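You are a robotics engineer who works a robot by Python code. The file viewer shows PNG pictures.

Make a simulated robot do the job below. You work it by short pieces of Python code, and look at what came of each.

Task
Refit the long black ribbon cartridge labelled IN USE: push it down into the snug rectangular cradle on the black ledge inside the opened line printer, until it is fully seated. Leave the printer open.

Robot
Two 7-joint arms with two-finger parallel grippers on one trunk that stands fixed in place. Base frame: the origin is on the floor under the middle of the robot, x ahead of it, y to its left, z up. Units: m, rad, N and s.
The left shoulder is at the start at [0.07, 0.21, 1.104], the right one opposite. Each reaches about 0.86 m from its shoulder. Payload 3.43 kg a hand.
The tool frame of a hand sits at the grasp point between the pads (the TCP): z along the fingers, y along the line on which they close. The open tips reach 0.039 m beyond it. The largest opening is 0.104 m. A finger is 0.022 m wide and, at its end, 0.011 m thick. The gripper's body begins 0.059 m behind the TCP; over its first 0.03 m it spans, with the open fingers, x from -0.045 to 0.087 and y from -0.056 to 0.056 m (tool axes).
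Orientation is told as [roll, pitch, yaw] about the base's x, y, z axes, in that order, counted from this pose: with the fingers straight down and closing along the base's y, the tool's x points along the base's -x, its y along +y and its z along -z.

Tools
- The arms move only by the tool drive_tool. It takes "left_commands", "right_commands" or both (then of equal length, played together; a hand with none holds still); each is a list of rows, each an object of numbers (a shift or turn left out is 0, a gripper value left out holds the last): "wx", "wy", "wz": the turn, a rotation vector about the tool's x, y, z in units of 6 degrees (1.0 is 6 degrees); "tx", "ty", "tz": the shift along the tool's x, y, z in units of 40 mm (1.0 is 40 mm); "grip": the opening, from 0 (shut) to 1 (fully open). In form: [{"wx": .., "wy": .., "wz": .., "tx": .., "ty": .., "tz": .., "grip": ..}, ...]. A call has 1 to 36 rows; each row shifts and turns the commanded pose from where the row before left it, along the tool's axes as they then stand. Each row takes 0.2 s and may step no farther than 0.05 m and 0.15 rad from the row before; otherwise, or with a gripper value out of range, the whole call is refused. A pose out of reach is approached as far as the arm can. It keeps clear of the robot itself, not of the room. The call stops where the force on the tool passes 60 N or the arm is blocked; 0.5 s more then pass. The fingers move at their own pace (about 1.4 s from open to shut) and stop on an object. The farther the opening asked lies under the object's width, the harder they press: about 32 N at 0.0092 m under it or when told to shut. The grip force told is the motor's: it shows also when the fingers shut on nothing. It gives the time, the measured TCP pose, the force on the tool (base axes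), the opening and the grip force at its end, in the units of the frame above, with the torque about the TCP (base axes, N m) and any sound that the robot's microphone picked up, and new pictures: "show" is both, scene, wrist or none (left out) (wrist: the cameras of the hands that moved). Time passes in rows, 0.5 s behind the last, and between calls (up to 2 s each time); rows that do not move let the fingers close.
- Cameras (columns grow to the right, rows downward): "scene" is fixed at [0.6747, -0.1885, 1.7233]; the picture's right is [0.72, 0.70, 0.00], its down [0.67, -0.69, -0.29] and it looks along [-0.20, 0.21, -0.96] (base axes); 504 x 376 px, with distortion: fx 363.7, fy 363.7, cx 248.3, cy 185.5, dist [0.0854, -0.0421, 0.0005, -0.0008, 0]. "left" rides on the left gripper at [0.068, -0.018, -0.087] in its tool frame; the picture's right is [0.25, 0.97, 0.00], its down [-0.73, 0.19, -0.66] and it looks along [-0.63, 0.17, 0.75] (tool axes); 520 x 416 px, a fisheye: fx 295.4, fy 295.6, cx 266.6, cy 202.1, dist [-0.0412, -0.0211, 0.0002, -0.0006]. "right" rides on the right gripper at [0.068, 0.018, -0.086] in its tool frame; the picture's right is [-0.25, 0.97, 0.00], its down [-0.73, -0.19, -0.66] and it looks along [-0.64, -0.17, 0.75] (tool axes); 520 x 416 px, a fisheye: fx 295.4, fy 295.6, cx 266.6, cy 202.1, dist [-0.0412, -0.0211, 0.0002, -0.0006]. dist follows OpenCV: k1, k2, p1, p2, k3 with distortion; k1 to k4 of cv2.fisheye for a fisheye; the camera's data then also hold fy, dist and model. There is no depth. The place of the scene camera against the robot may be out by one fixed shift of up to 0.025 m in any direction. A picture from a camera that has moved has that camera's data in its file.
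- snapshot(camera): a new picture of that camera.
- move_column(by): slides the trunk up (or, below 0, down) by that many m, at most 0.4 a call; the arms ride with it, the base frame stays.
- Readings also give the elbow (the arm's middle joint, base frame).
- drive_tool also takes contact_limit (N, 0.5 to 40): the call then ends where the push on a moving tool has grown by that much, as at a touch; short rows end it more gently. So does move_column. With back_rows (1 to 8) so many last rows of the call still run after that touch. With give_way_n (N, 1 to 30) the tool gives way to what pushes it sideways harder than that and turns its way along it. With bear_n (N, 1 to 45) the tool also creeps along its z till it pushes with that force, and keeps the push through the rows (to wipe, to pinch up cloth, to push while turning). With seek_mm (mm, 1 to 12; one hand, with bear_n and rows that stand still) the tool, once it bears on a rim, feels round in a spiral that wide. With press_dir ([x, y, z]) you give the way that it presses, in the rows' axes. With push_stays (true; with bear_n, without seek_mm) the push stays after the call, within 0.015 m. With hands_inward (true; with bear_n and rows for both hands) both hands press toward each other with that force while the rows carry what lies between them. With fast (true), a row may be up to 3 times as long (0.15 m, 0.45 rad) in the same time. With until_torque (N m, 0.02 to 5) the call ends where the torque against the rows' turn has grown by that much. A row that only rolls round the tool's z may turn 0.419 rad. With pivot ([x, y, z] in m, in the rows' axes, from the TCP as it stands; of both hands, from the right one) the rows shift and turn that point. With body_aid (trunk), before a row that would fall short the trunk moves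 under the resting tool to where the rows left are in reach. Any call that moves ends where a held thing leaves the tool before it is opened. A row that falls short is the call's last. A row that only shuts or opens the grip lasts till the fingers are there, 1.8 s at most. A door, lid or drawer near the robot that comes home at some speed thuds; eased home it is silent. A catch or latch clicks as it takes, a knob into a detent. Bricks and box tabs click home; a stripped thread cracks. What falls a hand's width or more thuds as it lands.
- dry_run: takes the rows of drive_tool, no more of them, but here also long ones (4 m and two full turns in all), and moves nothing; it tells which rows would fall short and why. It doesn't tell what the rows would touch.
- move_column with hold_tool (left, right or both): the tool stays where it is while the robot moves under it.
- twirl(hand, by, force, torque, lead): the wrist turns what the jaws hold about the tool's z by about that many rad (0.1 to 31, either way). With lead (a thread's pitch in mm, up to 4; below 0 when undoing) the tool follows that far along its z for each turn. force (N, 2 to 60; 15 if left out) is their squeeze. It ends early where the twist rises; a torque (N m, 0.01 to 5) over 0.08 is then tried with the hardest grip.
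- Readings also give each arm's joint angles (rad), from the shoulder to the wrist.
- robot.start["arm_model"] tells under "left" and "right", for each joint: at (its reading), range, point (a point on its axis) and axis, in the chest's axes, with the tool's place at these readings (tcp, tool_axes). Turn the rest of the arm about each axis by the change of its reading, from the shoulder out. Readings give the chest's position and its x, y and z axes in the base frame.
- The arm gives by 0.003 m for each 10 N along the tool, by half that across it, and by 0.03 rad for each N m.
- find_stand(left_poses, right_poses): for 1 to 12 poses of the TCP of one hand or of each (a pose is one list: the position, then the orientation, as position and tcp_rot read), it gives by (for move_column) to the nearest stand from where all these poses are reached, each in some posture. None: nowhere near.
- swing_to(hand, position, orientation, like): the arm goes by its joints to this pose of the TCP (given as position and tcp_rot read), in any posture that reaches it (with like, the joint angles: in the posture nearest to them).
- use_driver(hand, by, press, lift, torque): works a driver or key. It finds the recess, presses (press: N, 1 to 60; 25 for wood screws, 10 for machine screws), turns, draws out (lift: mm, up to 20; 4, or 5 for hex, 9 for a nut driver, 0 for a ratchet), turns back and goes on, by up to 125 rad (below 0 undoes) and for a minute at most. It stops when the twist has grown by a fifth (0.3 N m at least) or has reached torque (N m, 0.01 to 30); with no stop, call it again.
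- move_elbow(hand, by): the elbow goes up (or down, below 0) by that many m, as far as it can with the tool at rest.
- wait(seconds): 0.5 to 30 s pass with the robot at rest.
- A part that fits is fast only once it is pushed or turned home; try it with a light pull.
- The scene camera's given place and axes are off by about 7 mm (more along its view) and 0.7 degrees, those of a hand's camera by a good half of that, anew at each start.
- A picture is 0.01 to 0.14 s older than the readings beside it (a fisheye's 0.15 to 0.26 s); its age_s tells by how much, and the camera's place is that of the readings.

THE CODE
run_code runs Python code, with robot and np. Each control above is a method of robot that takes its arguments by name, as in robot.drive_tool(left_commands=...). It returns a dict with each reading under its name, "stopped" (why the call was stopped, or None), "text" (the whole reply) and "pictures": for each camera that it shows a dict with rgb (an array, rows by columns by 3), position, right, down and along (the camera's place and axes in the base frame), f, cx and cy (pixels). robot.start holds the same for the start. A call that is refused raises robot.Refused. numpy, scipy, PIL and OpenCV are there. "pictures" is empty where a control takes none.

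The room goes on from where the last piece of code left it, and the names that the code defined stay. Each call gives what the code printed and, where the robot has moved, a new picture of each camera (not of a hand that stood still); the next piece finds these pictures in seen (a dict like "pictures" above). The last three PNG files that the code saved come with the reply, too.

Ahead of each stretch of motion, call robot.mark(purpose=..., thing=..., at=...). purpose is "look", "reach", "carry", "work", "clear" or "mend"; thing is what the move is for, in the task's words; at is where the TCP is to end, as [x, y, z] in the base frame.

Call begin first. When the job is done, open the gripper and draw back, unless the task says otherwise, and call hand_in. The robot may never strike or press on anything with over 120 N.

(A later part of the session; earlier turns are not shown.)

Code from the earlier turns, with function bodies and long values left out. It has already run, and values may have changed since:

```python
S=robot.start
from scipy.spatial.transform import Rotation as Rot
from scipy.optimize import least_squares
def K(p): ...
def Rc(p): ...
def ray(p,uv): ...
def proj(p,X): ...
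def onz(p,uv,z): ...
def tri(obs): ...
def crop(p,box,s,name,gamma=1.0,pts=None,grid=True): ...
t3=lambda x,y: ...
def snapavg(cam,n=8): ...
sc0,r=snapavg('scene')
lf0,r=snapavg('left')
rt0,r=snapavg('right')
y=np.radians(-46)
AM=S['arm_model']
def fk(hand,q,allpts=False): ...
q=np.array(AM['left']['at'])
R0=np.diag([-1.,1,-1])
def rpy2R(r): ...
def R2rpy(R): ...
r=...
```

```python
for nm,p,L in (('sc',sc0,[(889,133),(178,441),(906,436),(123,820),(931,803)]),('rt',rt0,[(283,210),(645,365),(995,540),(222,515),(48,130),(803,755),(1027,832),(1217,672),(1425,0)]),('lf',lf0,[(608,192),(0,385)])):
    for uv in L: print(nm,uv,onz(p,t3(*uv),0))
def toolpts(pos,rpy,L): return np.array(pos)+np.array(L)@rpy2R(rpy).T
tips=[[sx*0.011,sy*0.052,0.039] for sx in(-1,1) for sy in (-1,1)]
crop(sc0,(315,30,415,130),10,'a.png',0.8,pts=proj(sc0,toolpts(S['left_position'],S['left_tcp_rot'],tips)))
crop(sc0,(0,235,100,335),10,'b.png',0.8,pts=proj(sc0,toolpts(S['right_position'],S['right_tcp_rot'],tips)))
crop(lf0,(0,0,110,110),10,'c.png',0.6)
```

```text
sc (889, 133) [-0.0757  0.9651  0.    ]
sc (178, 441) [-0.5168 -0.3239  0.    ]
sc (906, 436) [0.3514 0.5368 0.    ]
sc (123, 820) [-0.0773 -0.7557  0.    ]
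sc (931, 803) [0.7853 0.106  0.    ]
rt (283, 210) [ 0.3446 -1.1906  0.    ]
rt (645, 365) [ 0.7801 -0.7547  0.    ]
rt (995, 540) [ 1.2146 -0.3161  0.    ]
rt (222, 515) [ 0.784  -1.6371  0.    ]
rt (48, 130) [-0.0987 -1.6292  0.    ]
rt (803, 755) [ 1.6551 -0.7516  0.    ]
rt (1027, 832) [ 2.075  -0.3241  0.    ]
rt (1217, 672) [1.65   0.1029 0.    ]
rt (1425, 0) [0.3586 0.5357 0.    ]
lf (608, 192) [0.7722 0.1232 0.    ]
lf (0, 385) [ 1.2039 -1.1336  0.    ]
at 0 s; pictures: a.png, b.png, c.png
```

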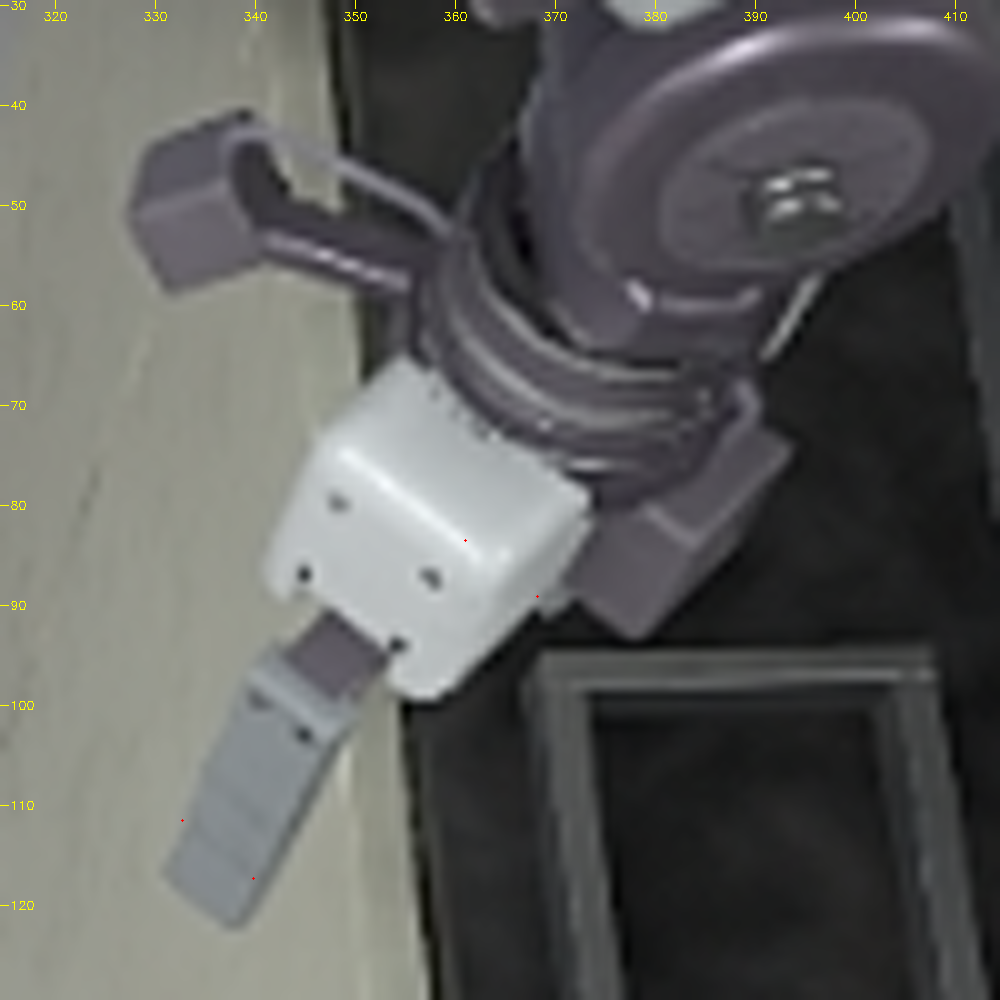

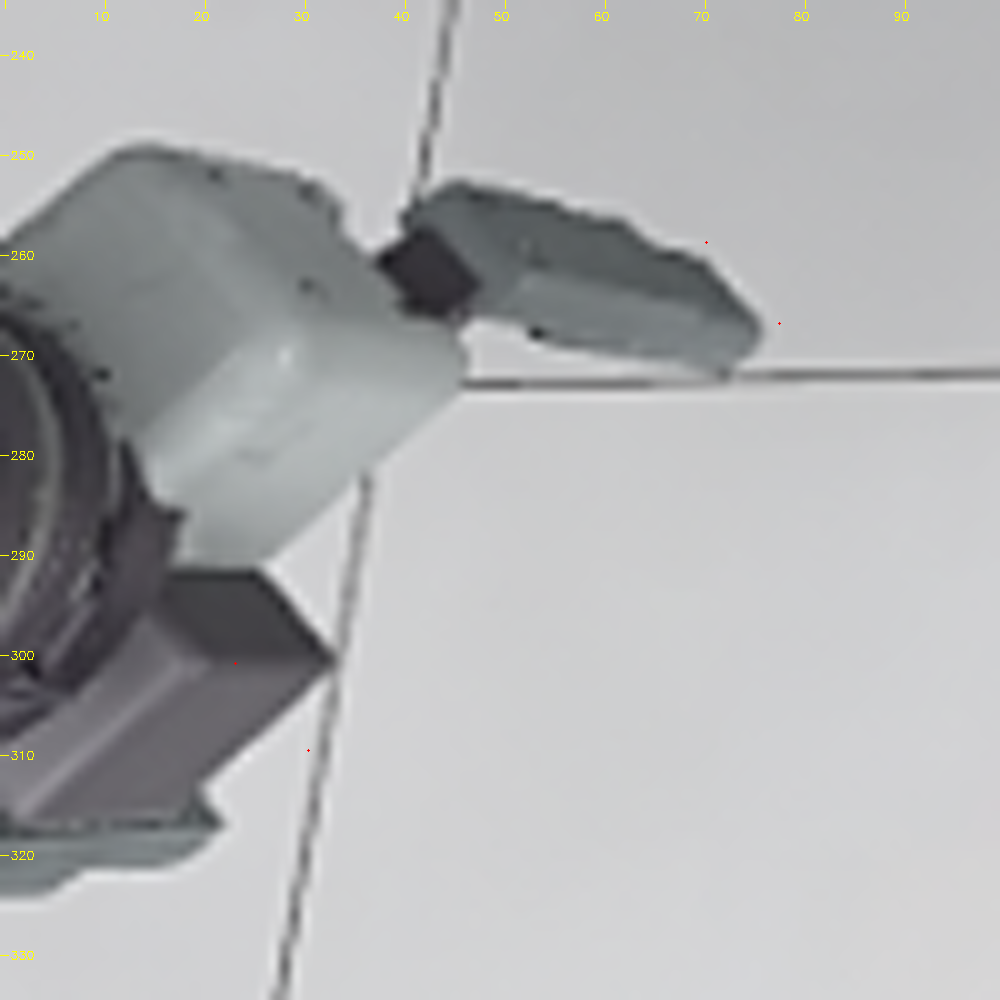

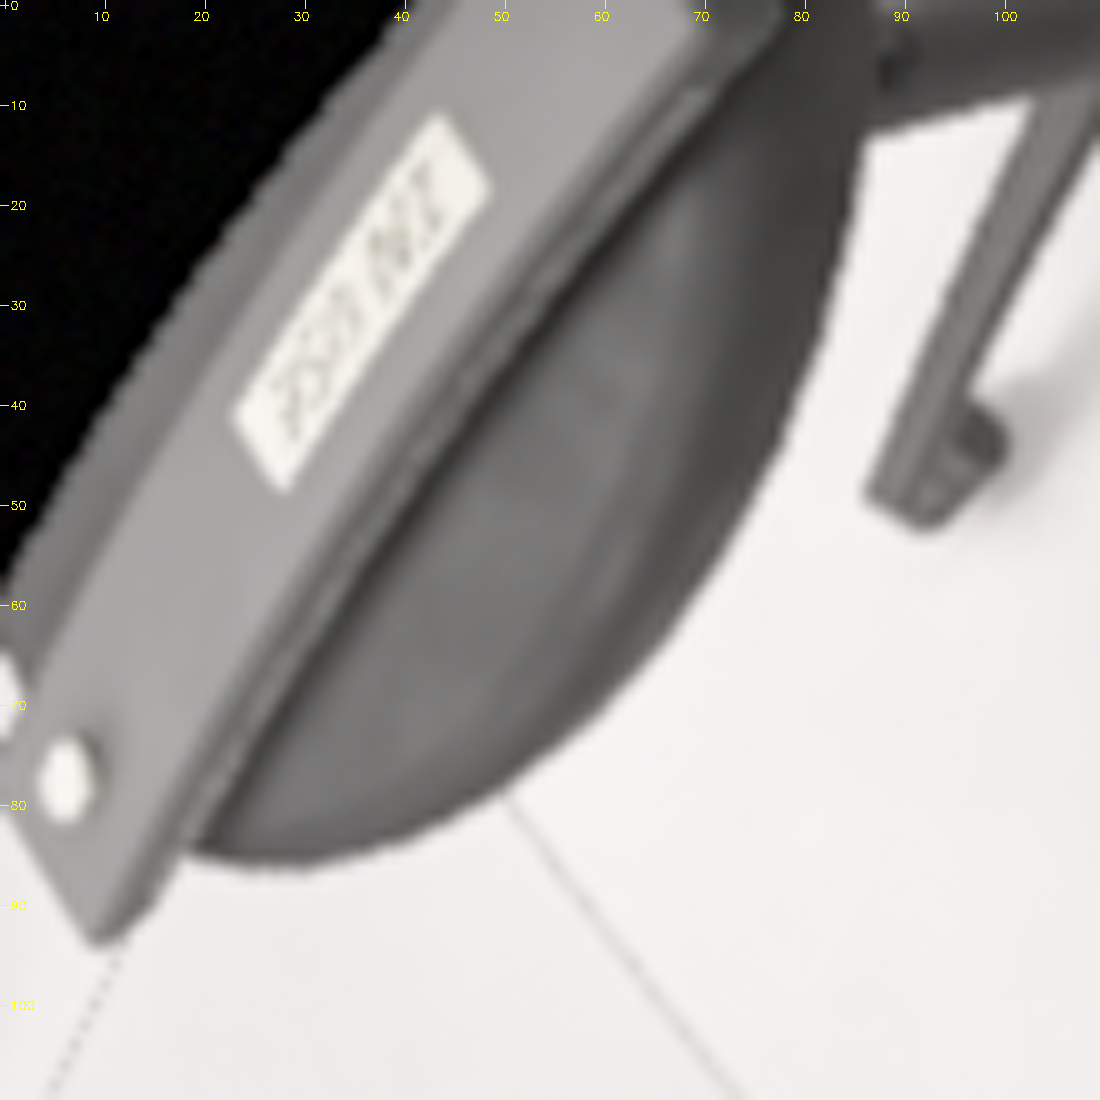

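```python
def cp(box,s,X,Y): return (box[0]+(X+.5)/s-.5, box[1]+(Y+.5)/s-.5)
def adj(p,d):
    R=Rc(p); q=dict(p); R2=R@Rot.from_rotvec(d[3:]).as_matrix()
    q['position']=np.array(p['position'])+R@d[:3]; q['right'],q['down'],q['along']=R2.T
    return q
lf0['cam']='left'; rt0['cam']='right'; sc0['cam']='scene'
par={}; pri={}
for c,(st,sr) in dict(scene=(0.014,0.008),left=(0.003,0.005),right=(0.003,0.005)).items():
    for i in range(6): par[f'{c}{i}']=0.; pri[f'{c}{i}']=(0,st if i<3 else sr)
par.update(gx=0.78,gy=0.11,gyaw=np.radians(-45),gp=0.61,
  cx=0.69,cy=0.41,cz=0.735,cyaw=np.radians(-45),cL=0.32,cW=0.085,ct=0.012,cd=0.015,
  kx=0.575,ky=-0.215,kz=0.585,kyaw=np.radians(-45),kL=0.32,kW=0.08,kH=0.04,
  l0=-0.1,l1=0.0,lw0=-0.015,lw1=0.015,nu=0.11,nv=0,nh=0.005)
pri.update(kH=(0.04,0.02),nh=(0.006,0.005))
def fr(x,y,z,yaw,u,v,w=0):
    c,s=np.cos(yaw),np.sin(yaw); return np.array([x+c*u-s*v,y+s*u+c*v,z+w])
G=lambda i,j:(lambda P:fr(P['gx'],P['gy'],0,P['gyaw'],i*P['gp'],j*P['gp']))
def CR(su,sv,outer,bot=0): return lambda P:fr(P['cx'],P['cy'],P['cz'],P['cyaw'],su*(P['cL']/2+outer*P['ct']),sv*(P['cW']/2+outer*P['ct']),-bot*P['cd'])
kf=lambda P,u,v,w=0: fr(P['kx'],P['ky'],P['kz'],P['kyaw'],u,v,w)
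def KC(su,sv,bot=0): return lambda P:kf(P,su*P['kL']/2,sv*P['kW']/2,-bot*P['kH'])
def LB(i,j): return lambda P:kf(P,P[f'l{i}'],P[f'lw{j}'])
KN=lambda P:kf(P,P['nu'],P['nv'],P['nh'])
OBS=[]
def add(p,f,uv,sd=0.5,n=''): OBS.append((p,f,np.array(uv),sd,n))
for p,L in ((sc0,[(889,133),(178,441),(906,436),(123,820),(931,803)]),(rt0,[(283,210),(645,365),(995,540),(222,515),(48,130),(1425,0)]),(lf0,[(608,192)])):
    for uv in L:
        X=onz(p,t3(*uv),0)-[0.78,0.11,0]; i=round((X[0]-X[1])*.7071/.61); j=round((X[0]+X[1])*.7071/.61)
        add(p,G(i,j),t3(*uv),0.7,f'G{i},{j}')
cs=[(-1,-1),(-1,1),(1,1),(1,-1)]
for c,o,i in zip(cs,[(151,121),(467,119),(608,997),(259,1001)],[(190,153),(438,152),(570,961),(294,962)]):
    add(sc0,CR(*c,1),cp((350,80),8,*o),n='co'); add(sc0,CR(*c,0),cp((350,80),8,*i),n='ci')
for c,b,o,i in zip(cs,[(370,80),(370,80),(180,175),(180,175)],[(521,163),(735,1000),(637,868),(87,312)],[(437,318),(630,957),(660,775),(247,347)]):
    add(lf0,CR(*c,1),cp(b,12,*o),n='co'); add(lf0,CR(*c,0),cp(b,12,*i),n='ci')
add(lf0,CR(-1,-1,1,1),cp((370,80),12,445,108),n='cb'); add(lf0,CR(-1,1,0,1),cp((370,80),12,578,880),n='cb'); add(lf0,CR(1,1,0,1),cp((180,175),12,665,690),n='cb')
for c,o in zip(cs,[(537,106),(737,104),(737,936),(528,936)]): add(sc0,KC(*c),cp((140,220),8,*o),n='k')
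for c,o in zip(cs,[(790,118),(972,298),(330,1075),(135,945)]): add(rt0,KC(*c),cp((320,25),8,*o),n='k')
add(lf0,KC(1,1),cp((0,0),10,97,955),n='k'); add(lf0,KC(1,1,1),cp((0,0),10,155,905),1,n='kb')
ls=[(0,0),(0,1),(1,1),(1,0)]
for c,o in zip(ls,[(594,267),(676,266),(674,519),(591,521)]): add(sc0,LB(*c),cp((140,220),8,*o),0.4,'l')
for c,o in zip(ls,[(725,338),(806,411),None,(519,596)]):
    if o: add(rt0,LB(*c),cp((320,25),8,*o),0.4,'l')
for c,o in zip(ls,[(439,110),(493,188),(281,495),(231,413)]): add(lf0,LB(*c),cp((0,0),10,*o),0.4,'l')
add(sc0,KN,cp((140,220),8,627,826),0.3,'n'); add(rt0,KN,cp((320,25),8,328,931),0.3,'n'); add(lf0,KN,cp((0,0),10,66,781),0.3,'n')
XL=toolpts(S['left_position'],S['left_tcp_rot'],[[0,-0.060,0.039]])[0]; add(sc0,lambda P:XL,cp((315,30),10,198,903),1.2,'tipL')
XR=toolpts(S['right_position'],S['right_tcp_rot'],[[0,0.052,0.039]])[0]; add(sc0,lambda P:XR,cp((0,235),10,735,295),1.2,'tipR')
EXTRA=[]
def cam(p,P): return adj(p,np.array([P[f"{p['cam']}{i}"] for i in range(6)]))
def solve(verbose=True,show=None):
    global par
    keys=list(par)
    def res(x):
        P=dict(zip(keys,x)); r=[]; cache={}
        for p,f,uv,sd,n in OBS:
            if id(p) not in cache: cache[id(p)]=cam(p,P)
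            r.extend((proj(cache[id(p)],f(P))[0]-uv)/sd)
        for k,(m,s) in pri.items(): r.append((P[k]-m)/s)
        for e in EXTRA: r.extend(e(P))
        return np.array(r)
    o=least_squares(res,[par[k] for k in keys],loss='soft_l1',f_scale=2,x_scale=0.01)
    par=dict(zip(keys,o.x)); sd=np.sqrt(np.diag(np.linalg.pinv(o.jac.T@o.jac)))
    print('rms',np.sqrt(np.mean(o.fun**2)))
    print('; '.join(f"{k}={np.degrees(v) if 'yaw' in k else v:.4f}±{np.degrees(s) if 'yaw' in k else s:.4f}" for k,v,s in zip(keys,o.x,sd)))
    if verbose:
        for i,(p,f,uv,s,n) in enumerate(OBS):
            e=o.fun[2*i:2*i+2]*s
            if np.hypot(*e)>1.0: print(p['cam'],n,uv,e)
solve()
```

```text
rms 0.6921721926158368
scene0=-0.0019±0.0034; scene1=-0.0015±0.0034; scene2=0.0026±0.0032; scene3=0.0067±0.0032; scene4=0.0020±0.0034; scene5=-0.0030±0.0030; left0=-0.0006±0.0023; left1=0.0038±0.0023; left2=0.0004±0.0020; left3=-0.0012±0.0032; left4=-0.0027±0.0030; left5=-0.0010±0.0029; right0=-0.0068±0.0030; right1=0.0001±0.0023; right2=0.0027±0.0024; right3=0.0035±0.0029; right4=0.0093±0.0035; right5=0.0013±0.0027; gx=0.7776±0.0038; gy=0.1188±0.0034; gyaw=-44.9045±0.1880; gp=0.6120±0.0017; cx=0.6813±0.0024; cy=0.4035±0.0026; cz=0.7592±0.0031; cyaw=-44.8327±0.2045; cL=0.3097±0.0018; cW=0.0889±0.0008; ct=0.0132±0.0004; cd=0.0164±0.0009; kx=0.5739±0.0022; ky=-0.2106±0.0019; kz=0.5894±0.0027; kyaw=-44.7782±0.2549; kL=0.2952±0.0016; kW=0.0750±0.0011; kH=0.0282±0.0037; l0=-0.0862±0.0007; l1=0.0063±0.0007; lw0=-0.0150±0.0007; lw1=0.0165±0.0008; nu=0.1114±0.0009; nv=0.0004±0.0008; nh=0.0076±0.0012
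scene G0,-2 [ 40.6667 273.    ] [-1.3343 -0.131 ]
right G-1,0 [474.6667  -0.3333] [ 0.7396 -1.2799]
scene tipR [ 73.05 264.05] [-0.3657  1.9322]
at 0 s; pictures: none, as the robot has not moved
```

```python
scA=cam(sc0,par); lfA=cam(lf0,par)
def uvw(X):
    X=np.atleast_2d(X)-[par['cx'],par['cy'],0]; c,s=np.cos(par['cyaw']),np.sin(par['cyaw'])
    return np.c_[c*X[:,0]+s*X[:,1],-s*X[:,0]+c*X[:,1],X[:,2]].squeeze()
print('door gap top',tri([(scA,t3(1062,458)),(lfA,t3(820,315))]),tri([(scA,t3(1082,458)),(lfA,t3(843,345))]))
for z in (0.6,0.75,0.9):
    print('blue',z,onz(scA,(343,28),z),onz(scA,(207,0),z),uvw(onz(scA,(343,28),z)),uvw(onz(scA,(207,0),z)))
for z in (0.745,0.8,0.85,0.9):
    print('back',z,uvw(onz(scA,(414,85),z)),uvw(onz(scA,(438,218),z)))
print('front edge',uvw(onz(scA,t3(1062,458),0.76)),uvw(onz(scA,t3(1120,920),0.76)))
print('side',uvw(onz(scA,t3(1140,930),0.76)),[uvw(onz(scA,t3(1400,955),z)) for z in (0.9,1.0,1.1,1.2)])
print('shoulder',uvw([0.07,0.21,1.1]),'elbow',uvw(S['left_elbow']),'tcp',uvw(S['left_position']))
lo,hi=np.array(AM['left']['range']).T
def ik(hand,pos,R,chestz,q0,w=0.003):
    ch=np.array([0.0031,-0.0009,chestz]); CA=np.array(S['chest axes']).T
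    def f(q):
        T,A=fk(hand,q); return np.r_[(ch+CA@T+[0.003,0,-0.005]-pos),0.2*Rot.from_matrix((CA@A)@R.T).as_rotvec(),w*0.1*(q-q0)]
    o=least_squares(f,np.clip(q0,lo+1e-3,hi-1e-3),bounds=(lo,hi)); T,A,pts=fk(hand,o.x,True)
    return o.x,np.linalg.norm(o.fun[:6]),ch+pts@CA.T
q0=np.array(S['left_joint angles']); yw=np.radians(-44.8); U=np.array([np.cos(yw),np.sin(yw),0])
for lean in (10,15,20,25,30):
    R=rpy2R([0,-np.radians(lean),yw])
    for nm,C,zs in (('pick',np.array([0.574,-0.2106,0.58]),(0.75,0.8,0.85,0.9,0.95)),('place',np.array([0.681,0.4035,0.765]),(0.9,0.95,1.0,1.05,1.1))):
        for cz in zs:
            q,e,pts=ik('left',C-R[:,2]*0.032,R,cz,q0)
            if e<0.002: print(lean,nm,cz,q.round(2),'elbow',pts[3].round(3))
```

```text
door gap top (array([0.6055, 0.3303, 0.72  ]), [0.0005, 0.0005]) (array([0.6187, 0.3448, 0.7167]), [0.0004, 0.0004])
blue 0.6 [0.2539 0.7428 0.6   ] [-0.1933  0.4814  0.6   ] [-0.5422 -0.0607  0.6   ] [-0.6751 -0.5615  0.6   ]
blue 0.75 [0.3098 0.6182 0.75  ] [-0.0776  0.3918  0.75  ] [-0.4148 -0.1097  0.75  ] [-0.5299 -0.5434  0.75  ]
blue 0.9 [0.3657 0.4937 0.9   ] [0.0381 0.3022 0.9   ] [-0.2873 -0.1586  0.9   ] [-0.3847 -0.5253  0.9   ]
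back 0.745 [-0.2072  0.087   0.745 ] [0.2029 0.0903 0.745 ]
back 0.8 [-0.1724  0.0581  0.8   ] [0.2146 0.0611 0.8   ]
back 0.85 [-0.1407  0.0318  0.85  ] [0.2253 0.0347 0.85  ]
back 0.9 [-0.1091  0.0055  0.9   ] [0.2359 0.0082 0.9   ]
front edge [ 0.0145 -0.1188  0.76  ] [ 0.4264 -0.1153  0.76  ]
side [ 0.4341 -0.1     0.76  ] [array([0.4467, 0.0274, 0.9   ]), array([ 0.4423, -0.0279,  1.    ]), array([ 0.4379, -0.0831,  1.1   ]), array([ 0.4335, -0.1384,  1.2   ])]
shoulder [-0.2971 -0.5682  1.1   ] elbow [-0.2573 -0.2515  1.2608] tcp [-0.035  -0.172   0.9831]
10 place 1.05 [ 1.72  0.4  -2.57  0.48 -0.92  0.97  1.18] elbow [0.402 0.334 1.075]
10 place 1.1 [ 1.64  0.42 -2.56  0.5  -0.78  0.92  1.27] elbow [0.401 0.338 1.098]
15 place 0.95 [ 1.9   0.42 -2.57  0.48 -1.08  1.05  1.05] elbow [0.39  0.34  1.032]
15 place 1.0 [ 1.9   0.51 -2.57  0.72 -0.83  0.91  1.28] elbow [0.378 0.369 1.078]
15 place 1.05 [ 1.82  0.53 -2.57  0.75 -0.7   0.85  1.36] elbow [0.38  0.375 1.103]
15 place 1.1 [ 1.72  0.53 -2.57  0.72 -0.6   0.82  1.41] elbow [0.384 0.374 1.121]
20 pick 0.75 [ 2.02 -0.36 -1.95  0.99 -1.02  0.44  2.3 ] elbow [0.365 0.058 0.881]
20 pick 0.8 [ 1.92 -0.35 -1.97  1.02 -0.99  0.33  2.31] elbow [0.377 0.061 0.901]
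20 pick 0.85 [ 1.82 -0.36 -2.    1.02 -0.95  0.25  2.3 ] elbow [0.385 0.059 0.919]
20 pick 0.9 [ 1.72 -0.37 -2.05  0.99 -0.9   0.19  2.28] elbow [0.389 0.055 0.935]
20 pick 0.95 [ 1.62 -0.4  -2.12  0.92 -0.84  0.15  2.25] elbow [0.387 0.049 0.949]
20 place 0.9 [ 2.01  0.47 -2.57  0.56 -1.05  1.08  1.09] elbow [0.373 0.356 1.014]
20 place 0.95 [ 2.01  0.57 -2.57  0.8  -0.8   0.93  1.31] elbow [0.358 0.387 1.059]
20 place 1.0 [ 1.94  0.6  -2.53  0.85 -0.72  0.84  1.35] elbow [0.36  0.397 1.085]
20 place 1.05 [ 1.83  0.62 -2.49  0.84 -0.66  0.78  1.36] elbow [0.365 0.4   1.104]
20 place 1.1 [ 1.72  0.61 -2.46  0.79 -0.59  0.75  1.37] elbow [0.371 0.398 1.121]
25 pick 0.75 [ 2.   -0.27 -1.88  1.15 -0.99  0.26  2.35] elbow [0.377 0.087 0.881]
25 pick 0.8 [ 1.9  -0.27 -1.91  1.18 -0.95  0.17  2.35] elbow [0.389 0.087 0.9  ]
25 pick 0.85 [ 1.81 -0.28 -1.95  1.17 -0.9   0.09  2.34] elbow [0.396 0.085 0.917]
25 pick 0.9 [ 1.71 -0.29 -2.01  1.14 -0.85  0.03  2.31] elbow [0.4   0.08  0.933]
25 pick 0.95 [ 1.61 -0.32 -2.07  1.07 -0.79 -0.01  2.27] elbow [0.399 0.074 0.947]
25 place 0.9 [ 2.11  0.61 -2.57  0.83 -0.79  0.97  1.32] elbow [0.341 0.398 1.033]
25 place 0.95 [ 2.03  0.66 -2.5   0.89 -0.75  0.86  1.33] elbow [0.341 0.412 1.058]
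25 place 1.0 [ 1.93  0.69 -2.43  0.91 -0.71  0.78  1.33] elbow [0.345 0.42  1.08 ]
25 place 1.05 [ 1.82  0.7  -2.39  0.9  -0.64  0.72  1.33] elbow [0.35  0.423 1.099]
25 place 1.1 [ 1.7   0.69 -2.37  0.85 -0.56  0.7   1.34] elbow [0.356 0.42  1.116]
30 pick 0.75 [ 1.98 -0.2  -1.84  1.29 -0.95  0.11  2.4 ] elbow [0.387 0.11  0.878]
30 pick 0.8 [ 1.88 -0.21 -1.88  1.3  -0.91  0.02  2.39] elbow [0.397 0.109 0.897]
30 pick 0.85 [ 1.79 -0.22 -1.93  1.29 -0.85 -0.05  2.36] elbow [0.404 0.106 0.913]
30 pick 0.9 [ 1.69 -0.23 -1.99  1.26 -0.79 -0.11  2.33] elbow [0.408 0.101 0.929]
30 pick 0.95 [ 1.59 -0.25 -2.05  1.19 -0.72 -0.15  2.28] elbow [0.407 0.095 0.943]
30 place 0.9 [ 2.12  0.7  -2.48  0.91 -0.76  0.9   1.33] elbow [0.324 0.423 1.028]
30 place 0.95 [ 2.02  0.74 -2.4   0.95 -0.74  0.8   1.31] elbow [0.326 0.435 1.05 ]
30 place 1.0 [ 1.91  0.77 -2.35  0.97 -0.68  0.73  1.31] elbow [0.33  0.441 1.071]
30 place 1.05 [ 1.8   0.78 -2.32  0.95 -0.6   0.68  1.31] elbow [0.335 0.443 1.091]
30 place 1.1 [ 1.68  0.76 -2.3   0.9  -0.51  0.67  1.32] elbow [0.342 0.438 1.109]
at 0 s; pictures: none, as the robot has not moved
```

```python
from scipy.spatial.transform import Slerp
from scipy.interpolate import CubicSpline
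state={'pos':np.array(S['left_position']),'R':rpy2R(S['left_tcp_rot'])}
def upd(r,pr=True):
    state['pos']=np.array(r['left_position']); state['R']=rpy2R(r['left_tcp_rot']); state['r']=r
    if pr: print('\n'.join(l for l in r['text'].split('\n') if not l.startswith('right_')))
    return r
def rows_from(poses,p0=None,R0_=None,grips=None):
    p=state['pos'] if p0 is None else p0; R=state['R'] if R0_ is None else R0_; rows=[]
    for i,(p2,R2) in enumerate(poses):
        t=R.T@(np.array(p2)-p)/0.04; w=Rot.from_matrix(R.T@R2).as_rotvec()/np.radians(6)
        d=dict(zip(('tx','ty','tz','wx','wy','wz'),map(float,np.r_[t,w])))
        if grips is not None and grips[i] is not None: d['grip']=float(grips[i])
        rows.append(d); p,R=np.array(p2),R2
    return rows
def ease(n):
    s=np.arange(1,n+1)/n; return 0.5-0.5*np.cos(np.pi*s)
def bez(ctrl,R1,n):
    C=np.array([state['pos']]+[np.array(c,float) for c in ctrl]); 
    def B(t):
        Q=C.copy()
        while len(Q)>1: Q=Q[:-1]*(1-t)+Q[1:]*t
        return Q[0]
    ts=np.linspace(0,1,200); X=np.array([B(t) for t in ts]); L=np.r_[0,np.cumsum(np.linalg.norm(np.diff(X,axis=0),axis=1))]+ts*1e-9
    sl=Slerp([0,1],Rot.from_matrix([state['R'],R1]))
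    return [(B(np.interp(s*L[-1],L,ts)),sl(min(s,1)).as_matrix()) for s in ease(n)]
for lean in (20,22,25):
  R=rpy2R([0,-np.radians(lean),yw])
  for dz in (0.14,0.17,0.2):
    g=np.array([0.574,-0.2106,0.578+dz])-R[:,2]*0.032; pl=np.array([0.681,0.4035,0.758+dz])-R[:,2]*0.032
    poses=[(g+[0,0,0.12],R),(g,R),(g+[0,0,0.1],R),(np.array([0.56,0.0,0.86+dz]),R),(pl+[0,0,0.07],R),(pl,R)]
    print(lean,dz,robot.dry_run(left_commands=rows_from(poses))['text'])
```

```text
20 0.14 every row is in reach
20 0.17 left hand would fall short: row 5 (row 5: joint 3 at its end (1 is at the shoulder); short by 0.016 m and 0.0 rad; another posture of the arm reaches the last pose; with body_aid the robot looks for a place from which the rows are in reach)
20 0.2 left hand would fall short: row 5, 6 (row 5: joint 3 at its end (1 is at the shoulder); short by 0.035 m and 0.0 rad; another posture of the arm reaches the last pose; with body_aid the robot looks for a place from which the rows are in reach)
22 0.14 every row is in reach
22 0.17 every row is in reach
22 0.2 left hand would fall short: row 5 (row 5: joint 3 at its end (1 is at the shoulder); short by 0.024 m and 0.0 rad; another posture of the arm reaches the last pose; with body_aid the robot looks for a place from which the rows are in reach)
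25 0.14 every row is in reach
25 0.17 every row is in reach
25 0.2 left hand would fall short: row 5 (row 5: joint 3 at its end (1 is at the shoulder); short by 0.007 m and 0.0 rad; another posture of the arm reaches the last pose; with body_aid the robot looks for a place from which the rows are in reach)
at 0 s; pictures: scene
```

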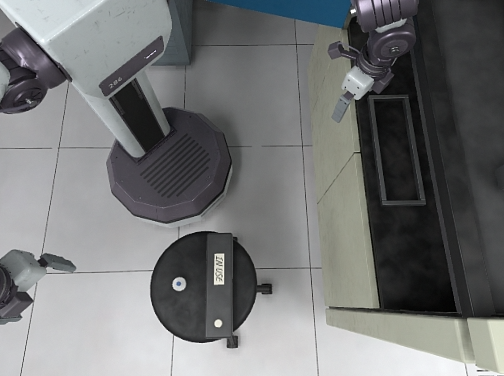

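```python
LEAN=np.radians(22); RG=rpy2R([0,-LEAN,yw])
pre=np.array([0.574,-0.2106,0.73])-U*0.07
robot.mark(purpose='reach',thing='ribbon cartridge labelled IN USE',at=pre.tolist())
r=upd(robot.drive_tool(left_commands=rows_from(bez([pre+[0,0,0.14]],RG,18))))
lf1,_=snapavg('left',6); lf1['cam']='left'; st1=dict(state)
if r['stopped'] is None:
    r=upd(robot.move_column(by=-0.14))
    lf2,_=snapavg('left',6); lf2['cam']='left'; st2=dict(state)
    sc2,_=snapavg('scene',3); sc2['cam']='scene'
    rt2,_=snapavg('right',6); rt2['cam']='right'
    def kpts(P): return np.array([KC(*c)(P) for c in cs]+[KC(*c,1)(P) for c in cs]+[LB(*c)(P) for c in ls]+[KN(P)])
    crop(lf1,(0,0,520,416),3,'a.png',0.7,pts=proj(cam(lf1,par),kpts(par)))
    crop(lf2,(0,0,520,416),3,'b.png',0.7,pts=proj(cam(lf2,par),kpts(par)))
    crop(rt2,(300,20,520,240),6,'c.png',0.6,pts=proj(cam(rt2,par),kpts(par)))
```

```text
time: 4.8
left_position: [0.5245, -0.1618, 0.8715]
left_tcp_rot: [-0.001, -0.385, -0.781]
left_contact_force: [-0.9, 0.7, -0.2]
left_torque: [0.0, 0.01, 0.0]
left_grip_width: 0.104
left_finger_force: 0.1
left_joint angles: [1.887, -0.166, -1.953, 1.475, -0.918, 0.047, 2.491]
left_elbow: [0.403, 0.1253, 1.2019]
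left joints allow a turn about the tool's z of: [2.269, -0.698]
trunk travel left (down, up): [-0.598, 0.342]
chest position: [0.0032, -0.0027, 1.1022]
chest axes: [[1.0, 0.0, -0.0035], [0.0, 1.0, 0.0022], [0.0035, -0.0022, 1.0]]
time: 7.1
left_position: [0.5245, -0.1605, 0.7324]
left_tcp_rot: [-0.002, -0.383, -0.783]
left_contact_force: [0.7, -0.4, -0.1]
left_torque: [0.0, 0.0, 0.01]
left_grip_width: 0.104
left_finger_force: 0.1
left_joint angles: [1.888, -0.169, -1.958, 1.47, -0.913, 0.051, 2.491]
left_elbow: [0.3989, 0.1238, 1.0622]
trunk travel left (down, up): [-0.458, 0.482]
chest position: [0.0031, -0.002, 0.9631]
chest axes: [[1.0, 0.0, -0.0034], [0.0, 1.0, 0.0022], [0.0034, -0.0022, 1.0]]
at 7 s; pictures: scene, right, left, a.png, b.png, c.png
```

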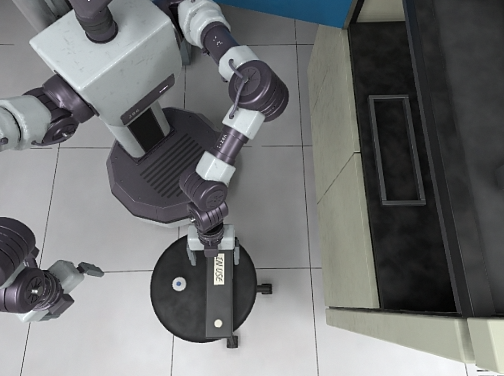

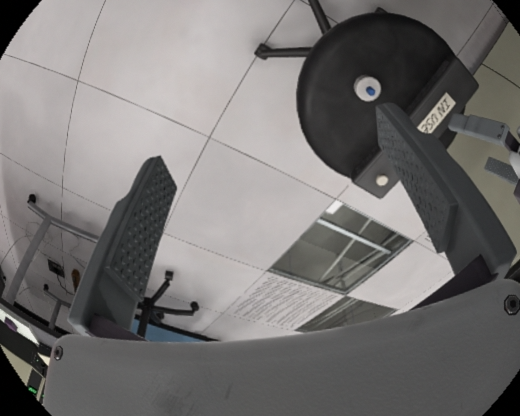

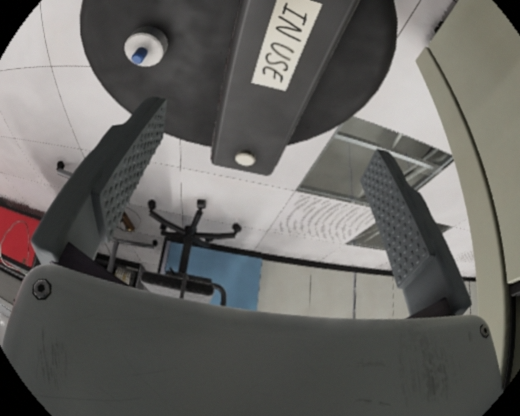

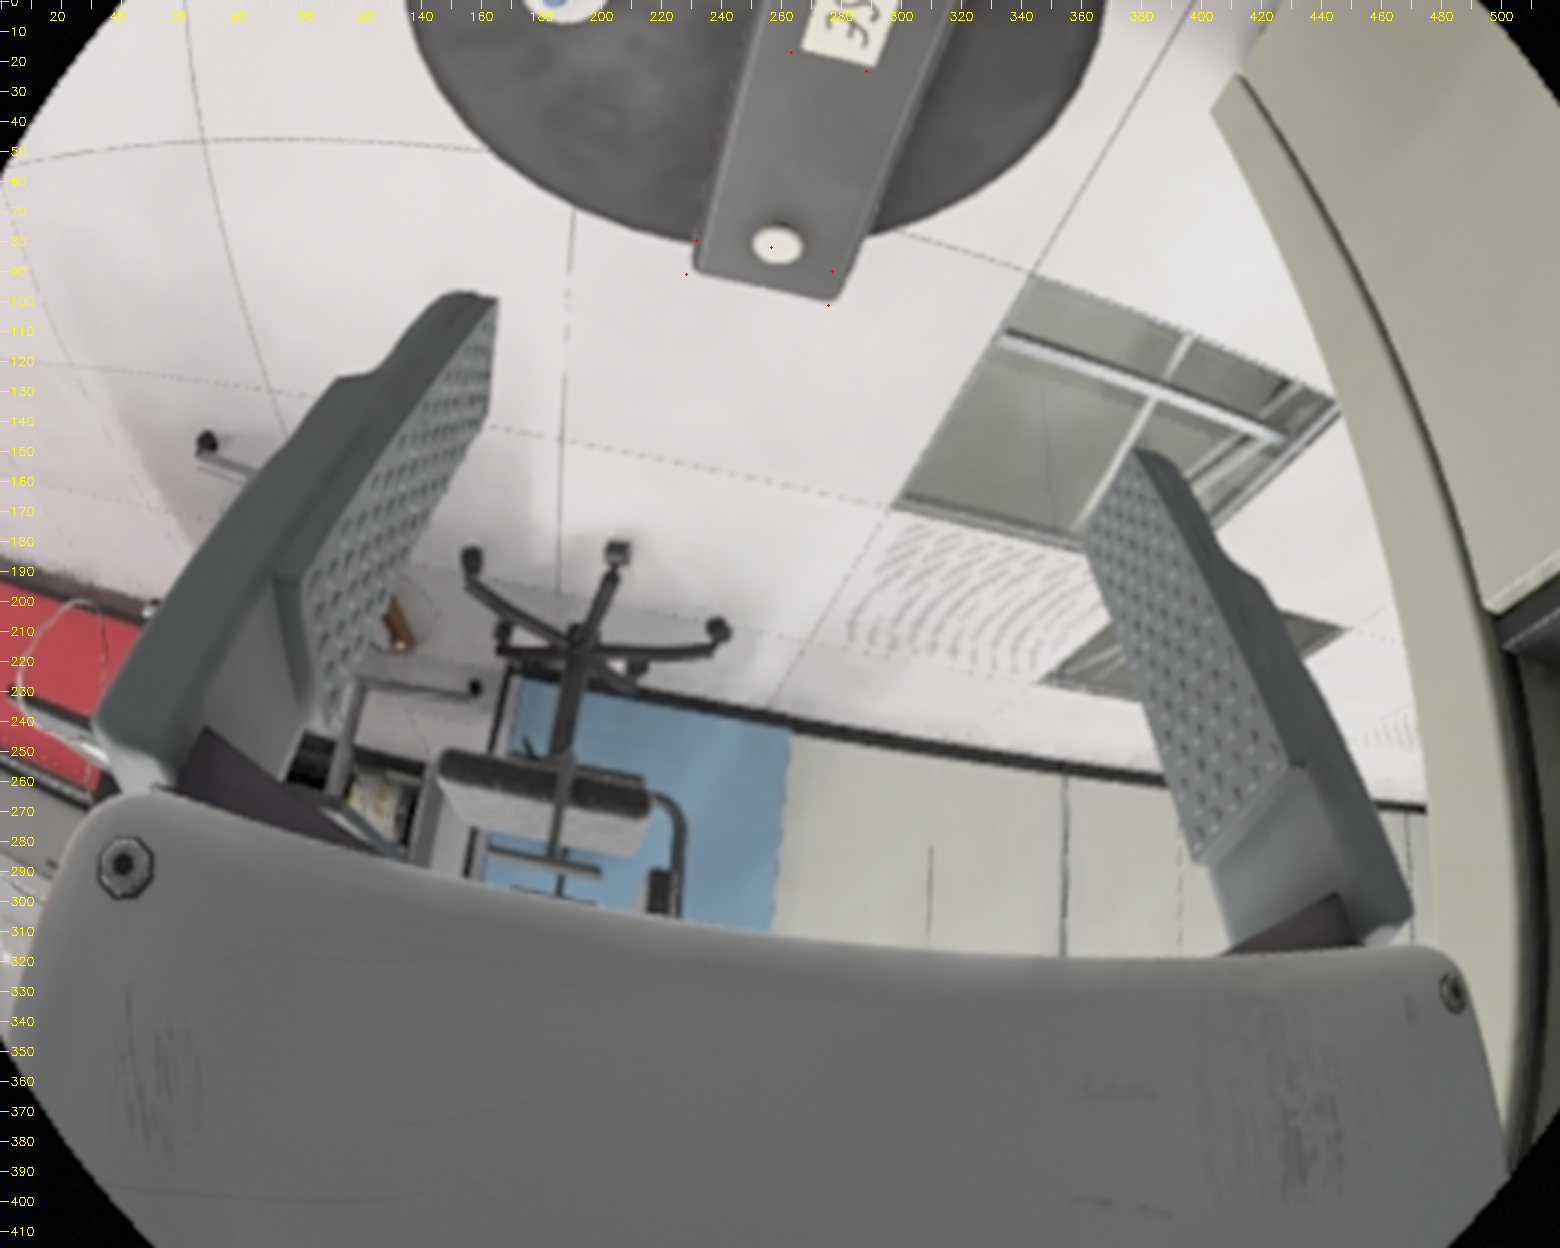

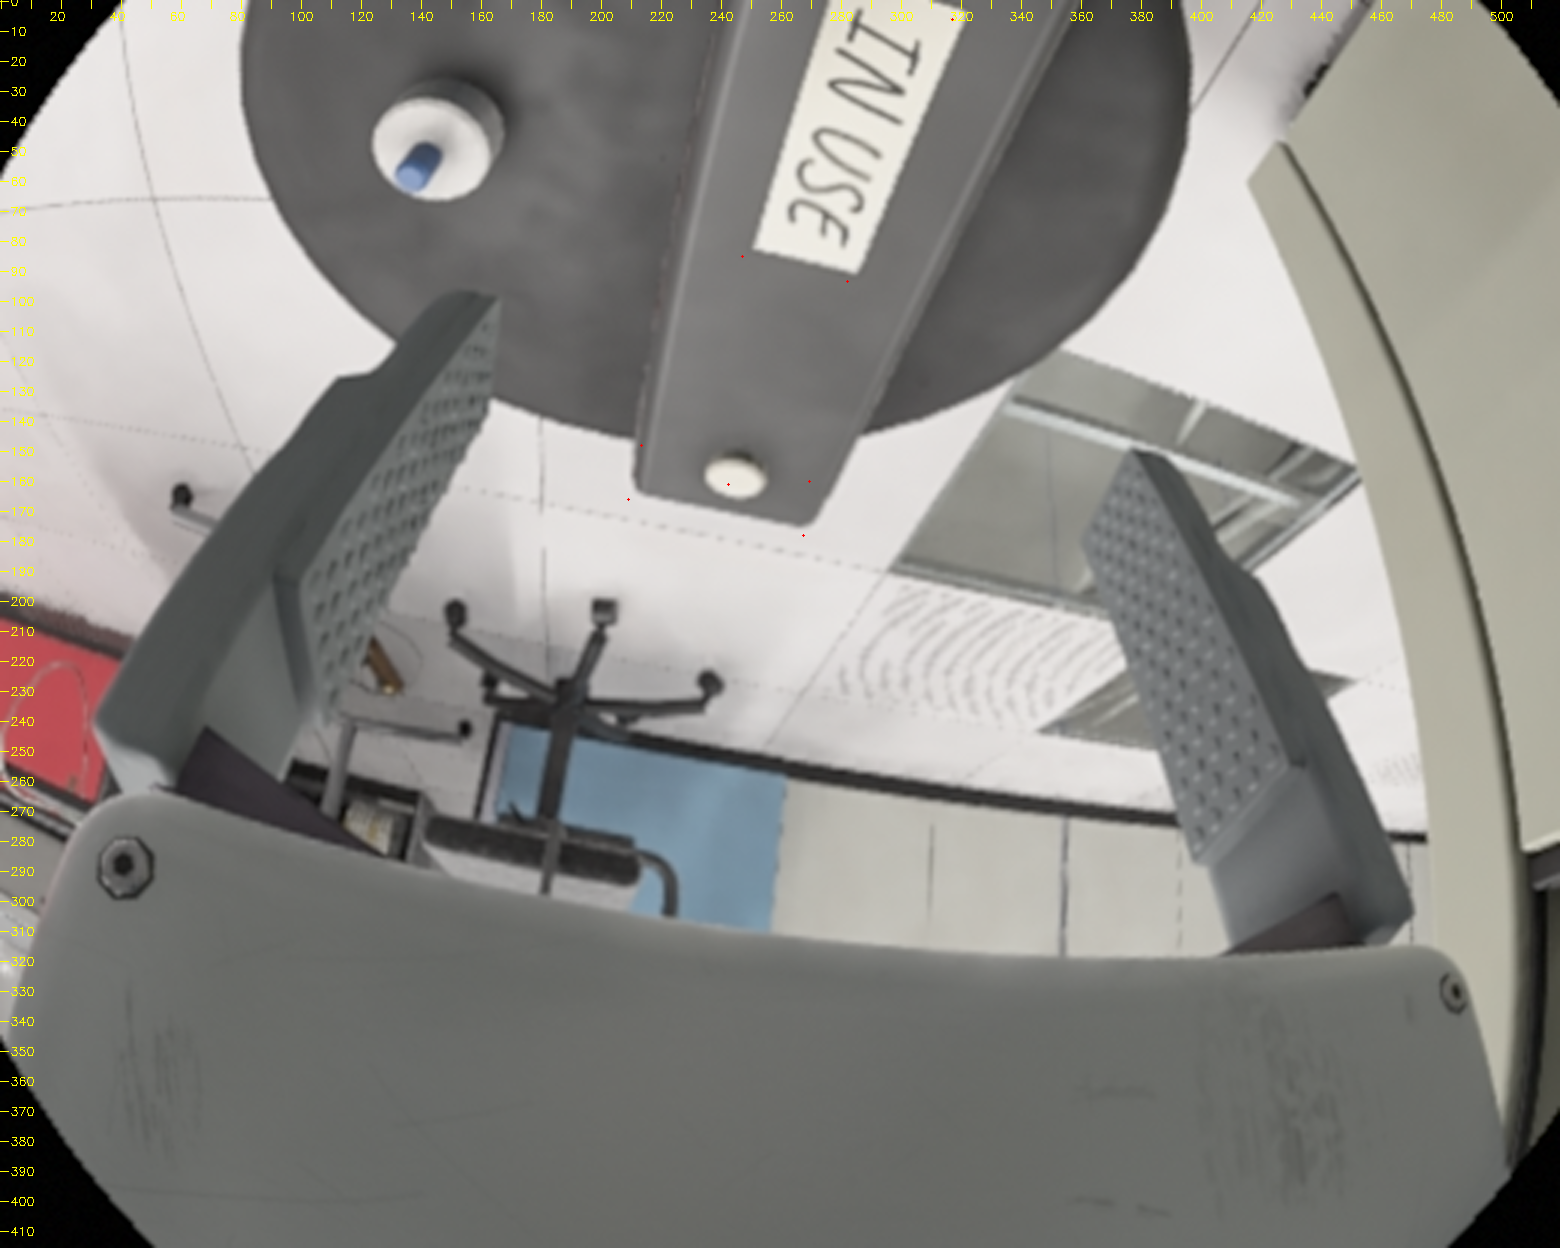

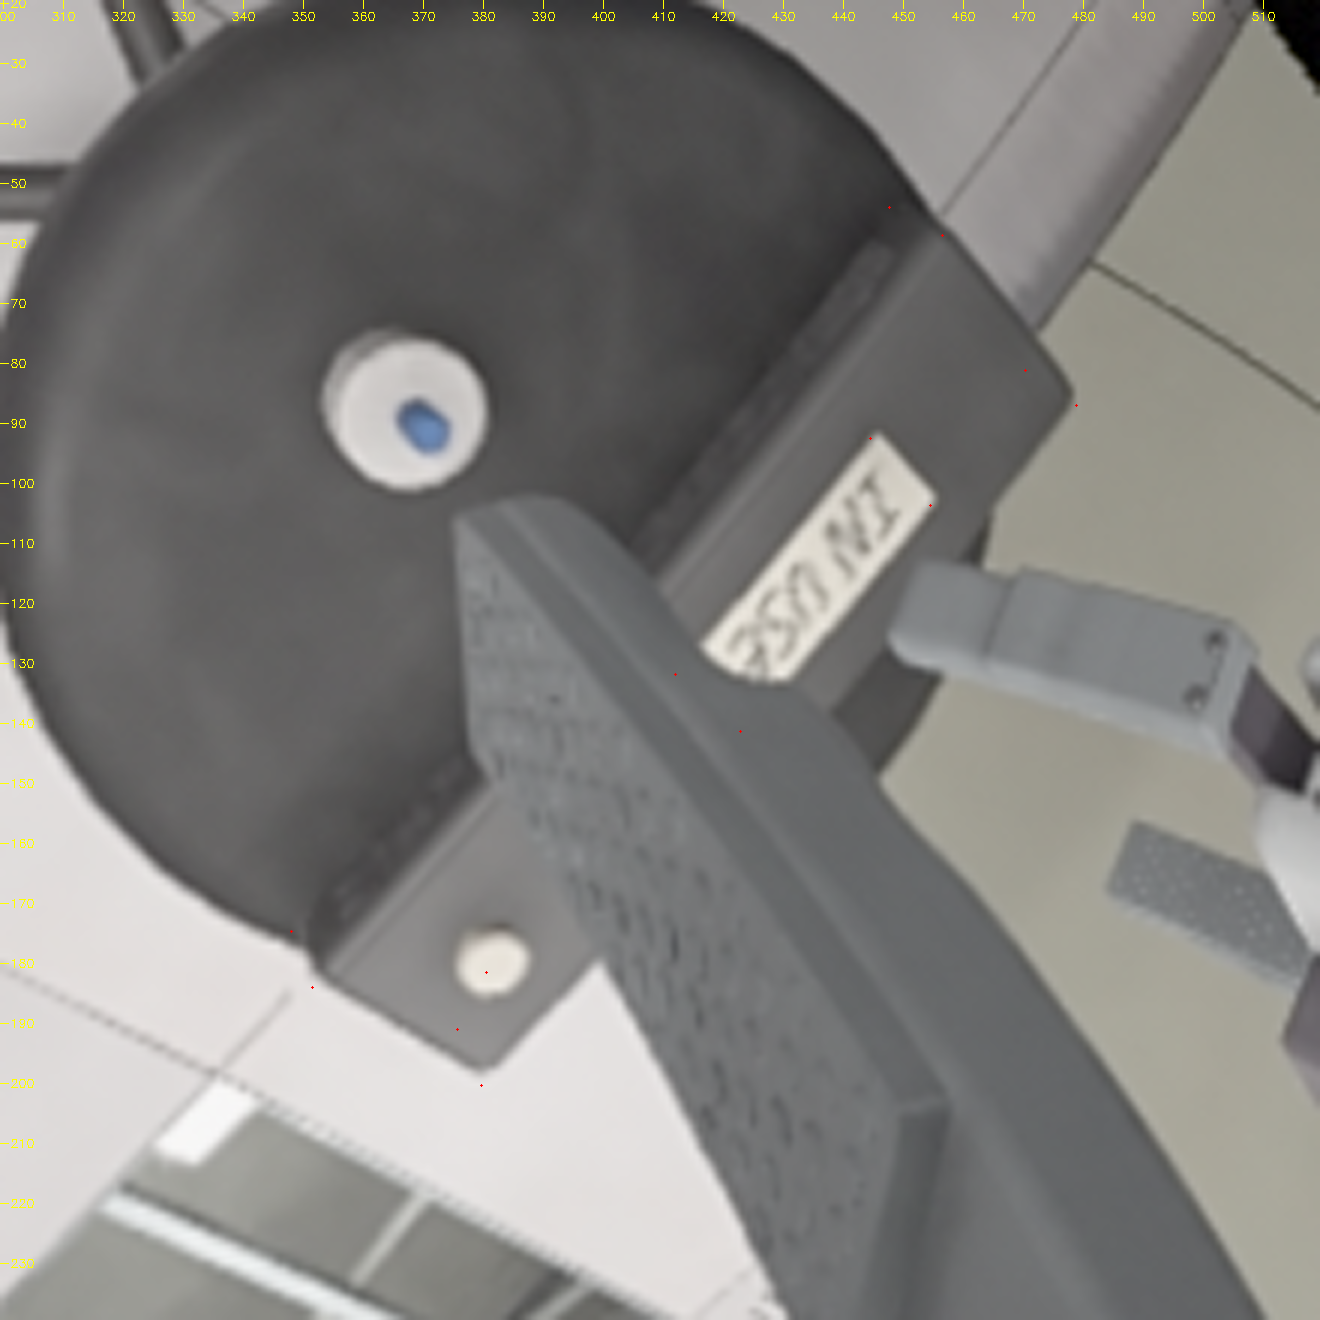

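```python
crop(lf2,(195,0,375,185),7,'a.png',0.6)
crop(lf1,(215,0,335,110),9,'b.png',0.6)
crop(sc2,(175,205,255,345),9,'c.png',0.6)
```

```text
at 7 s; pictures: a.png, b.png, c.png
```

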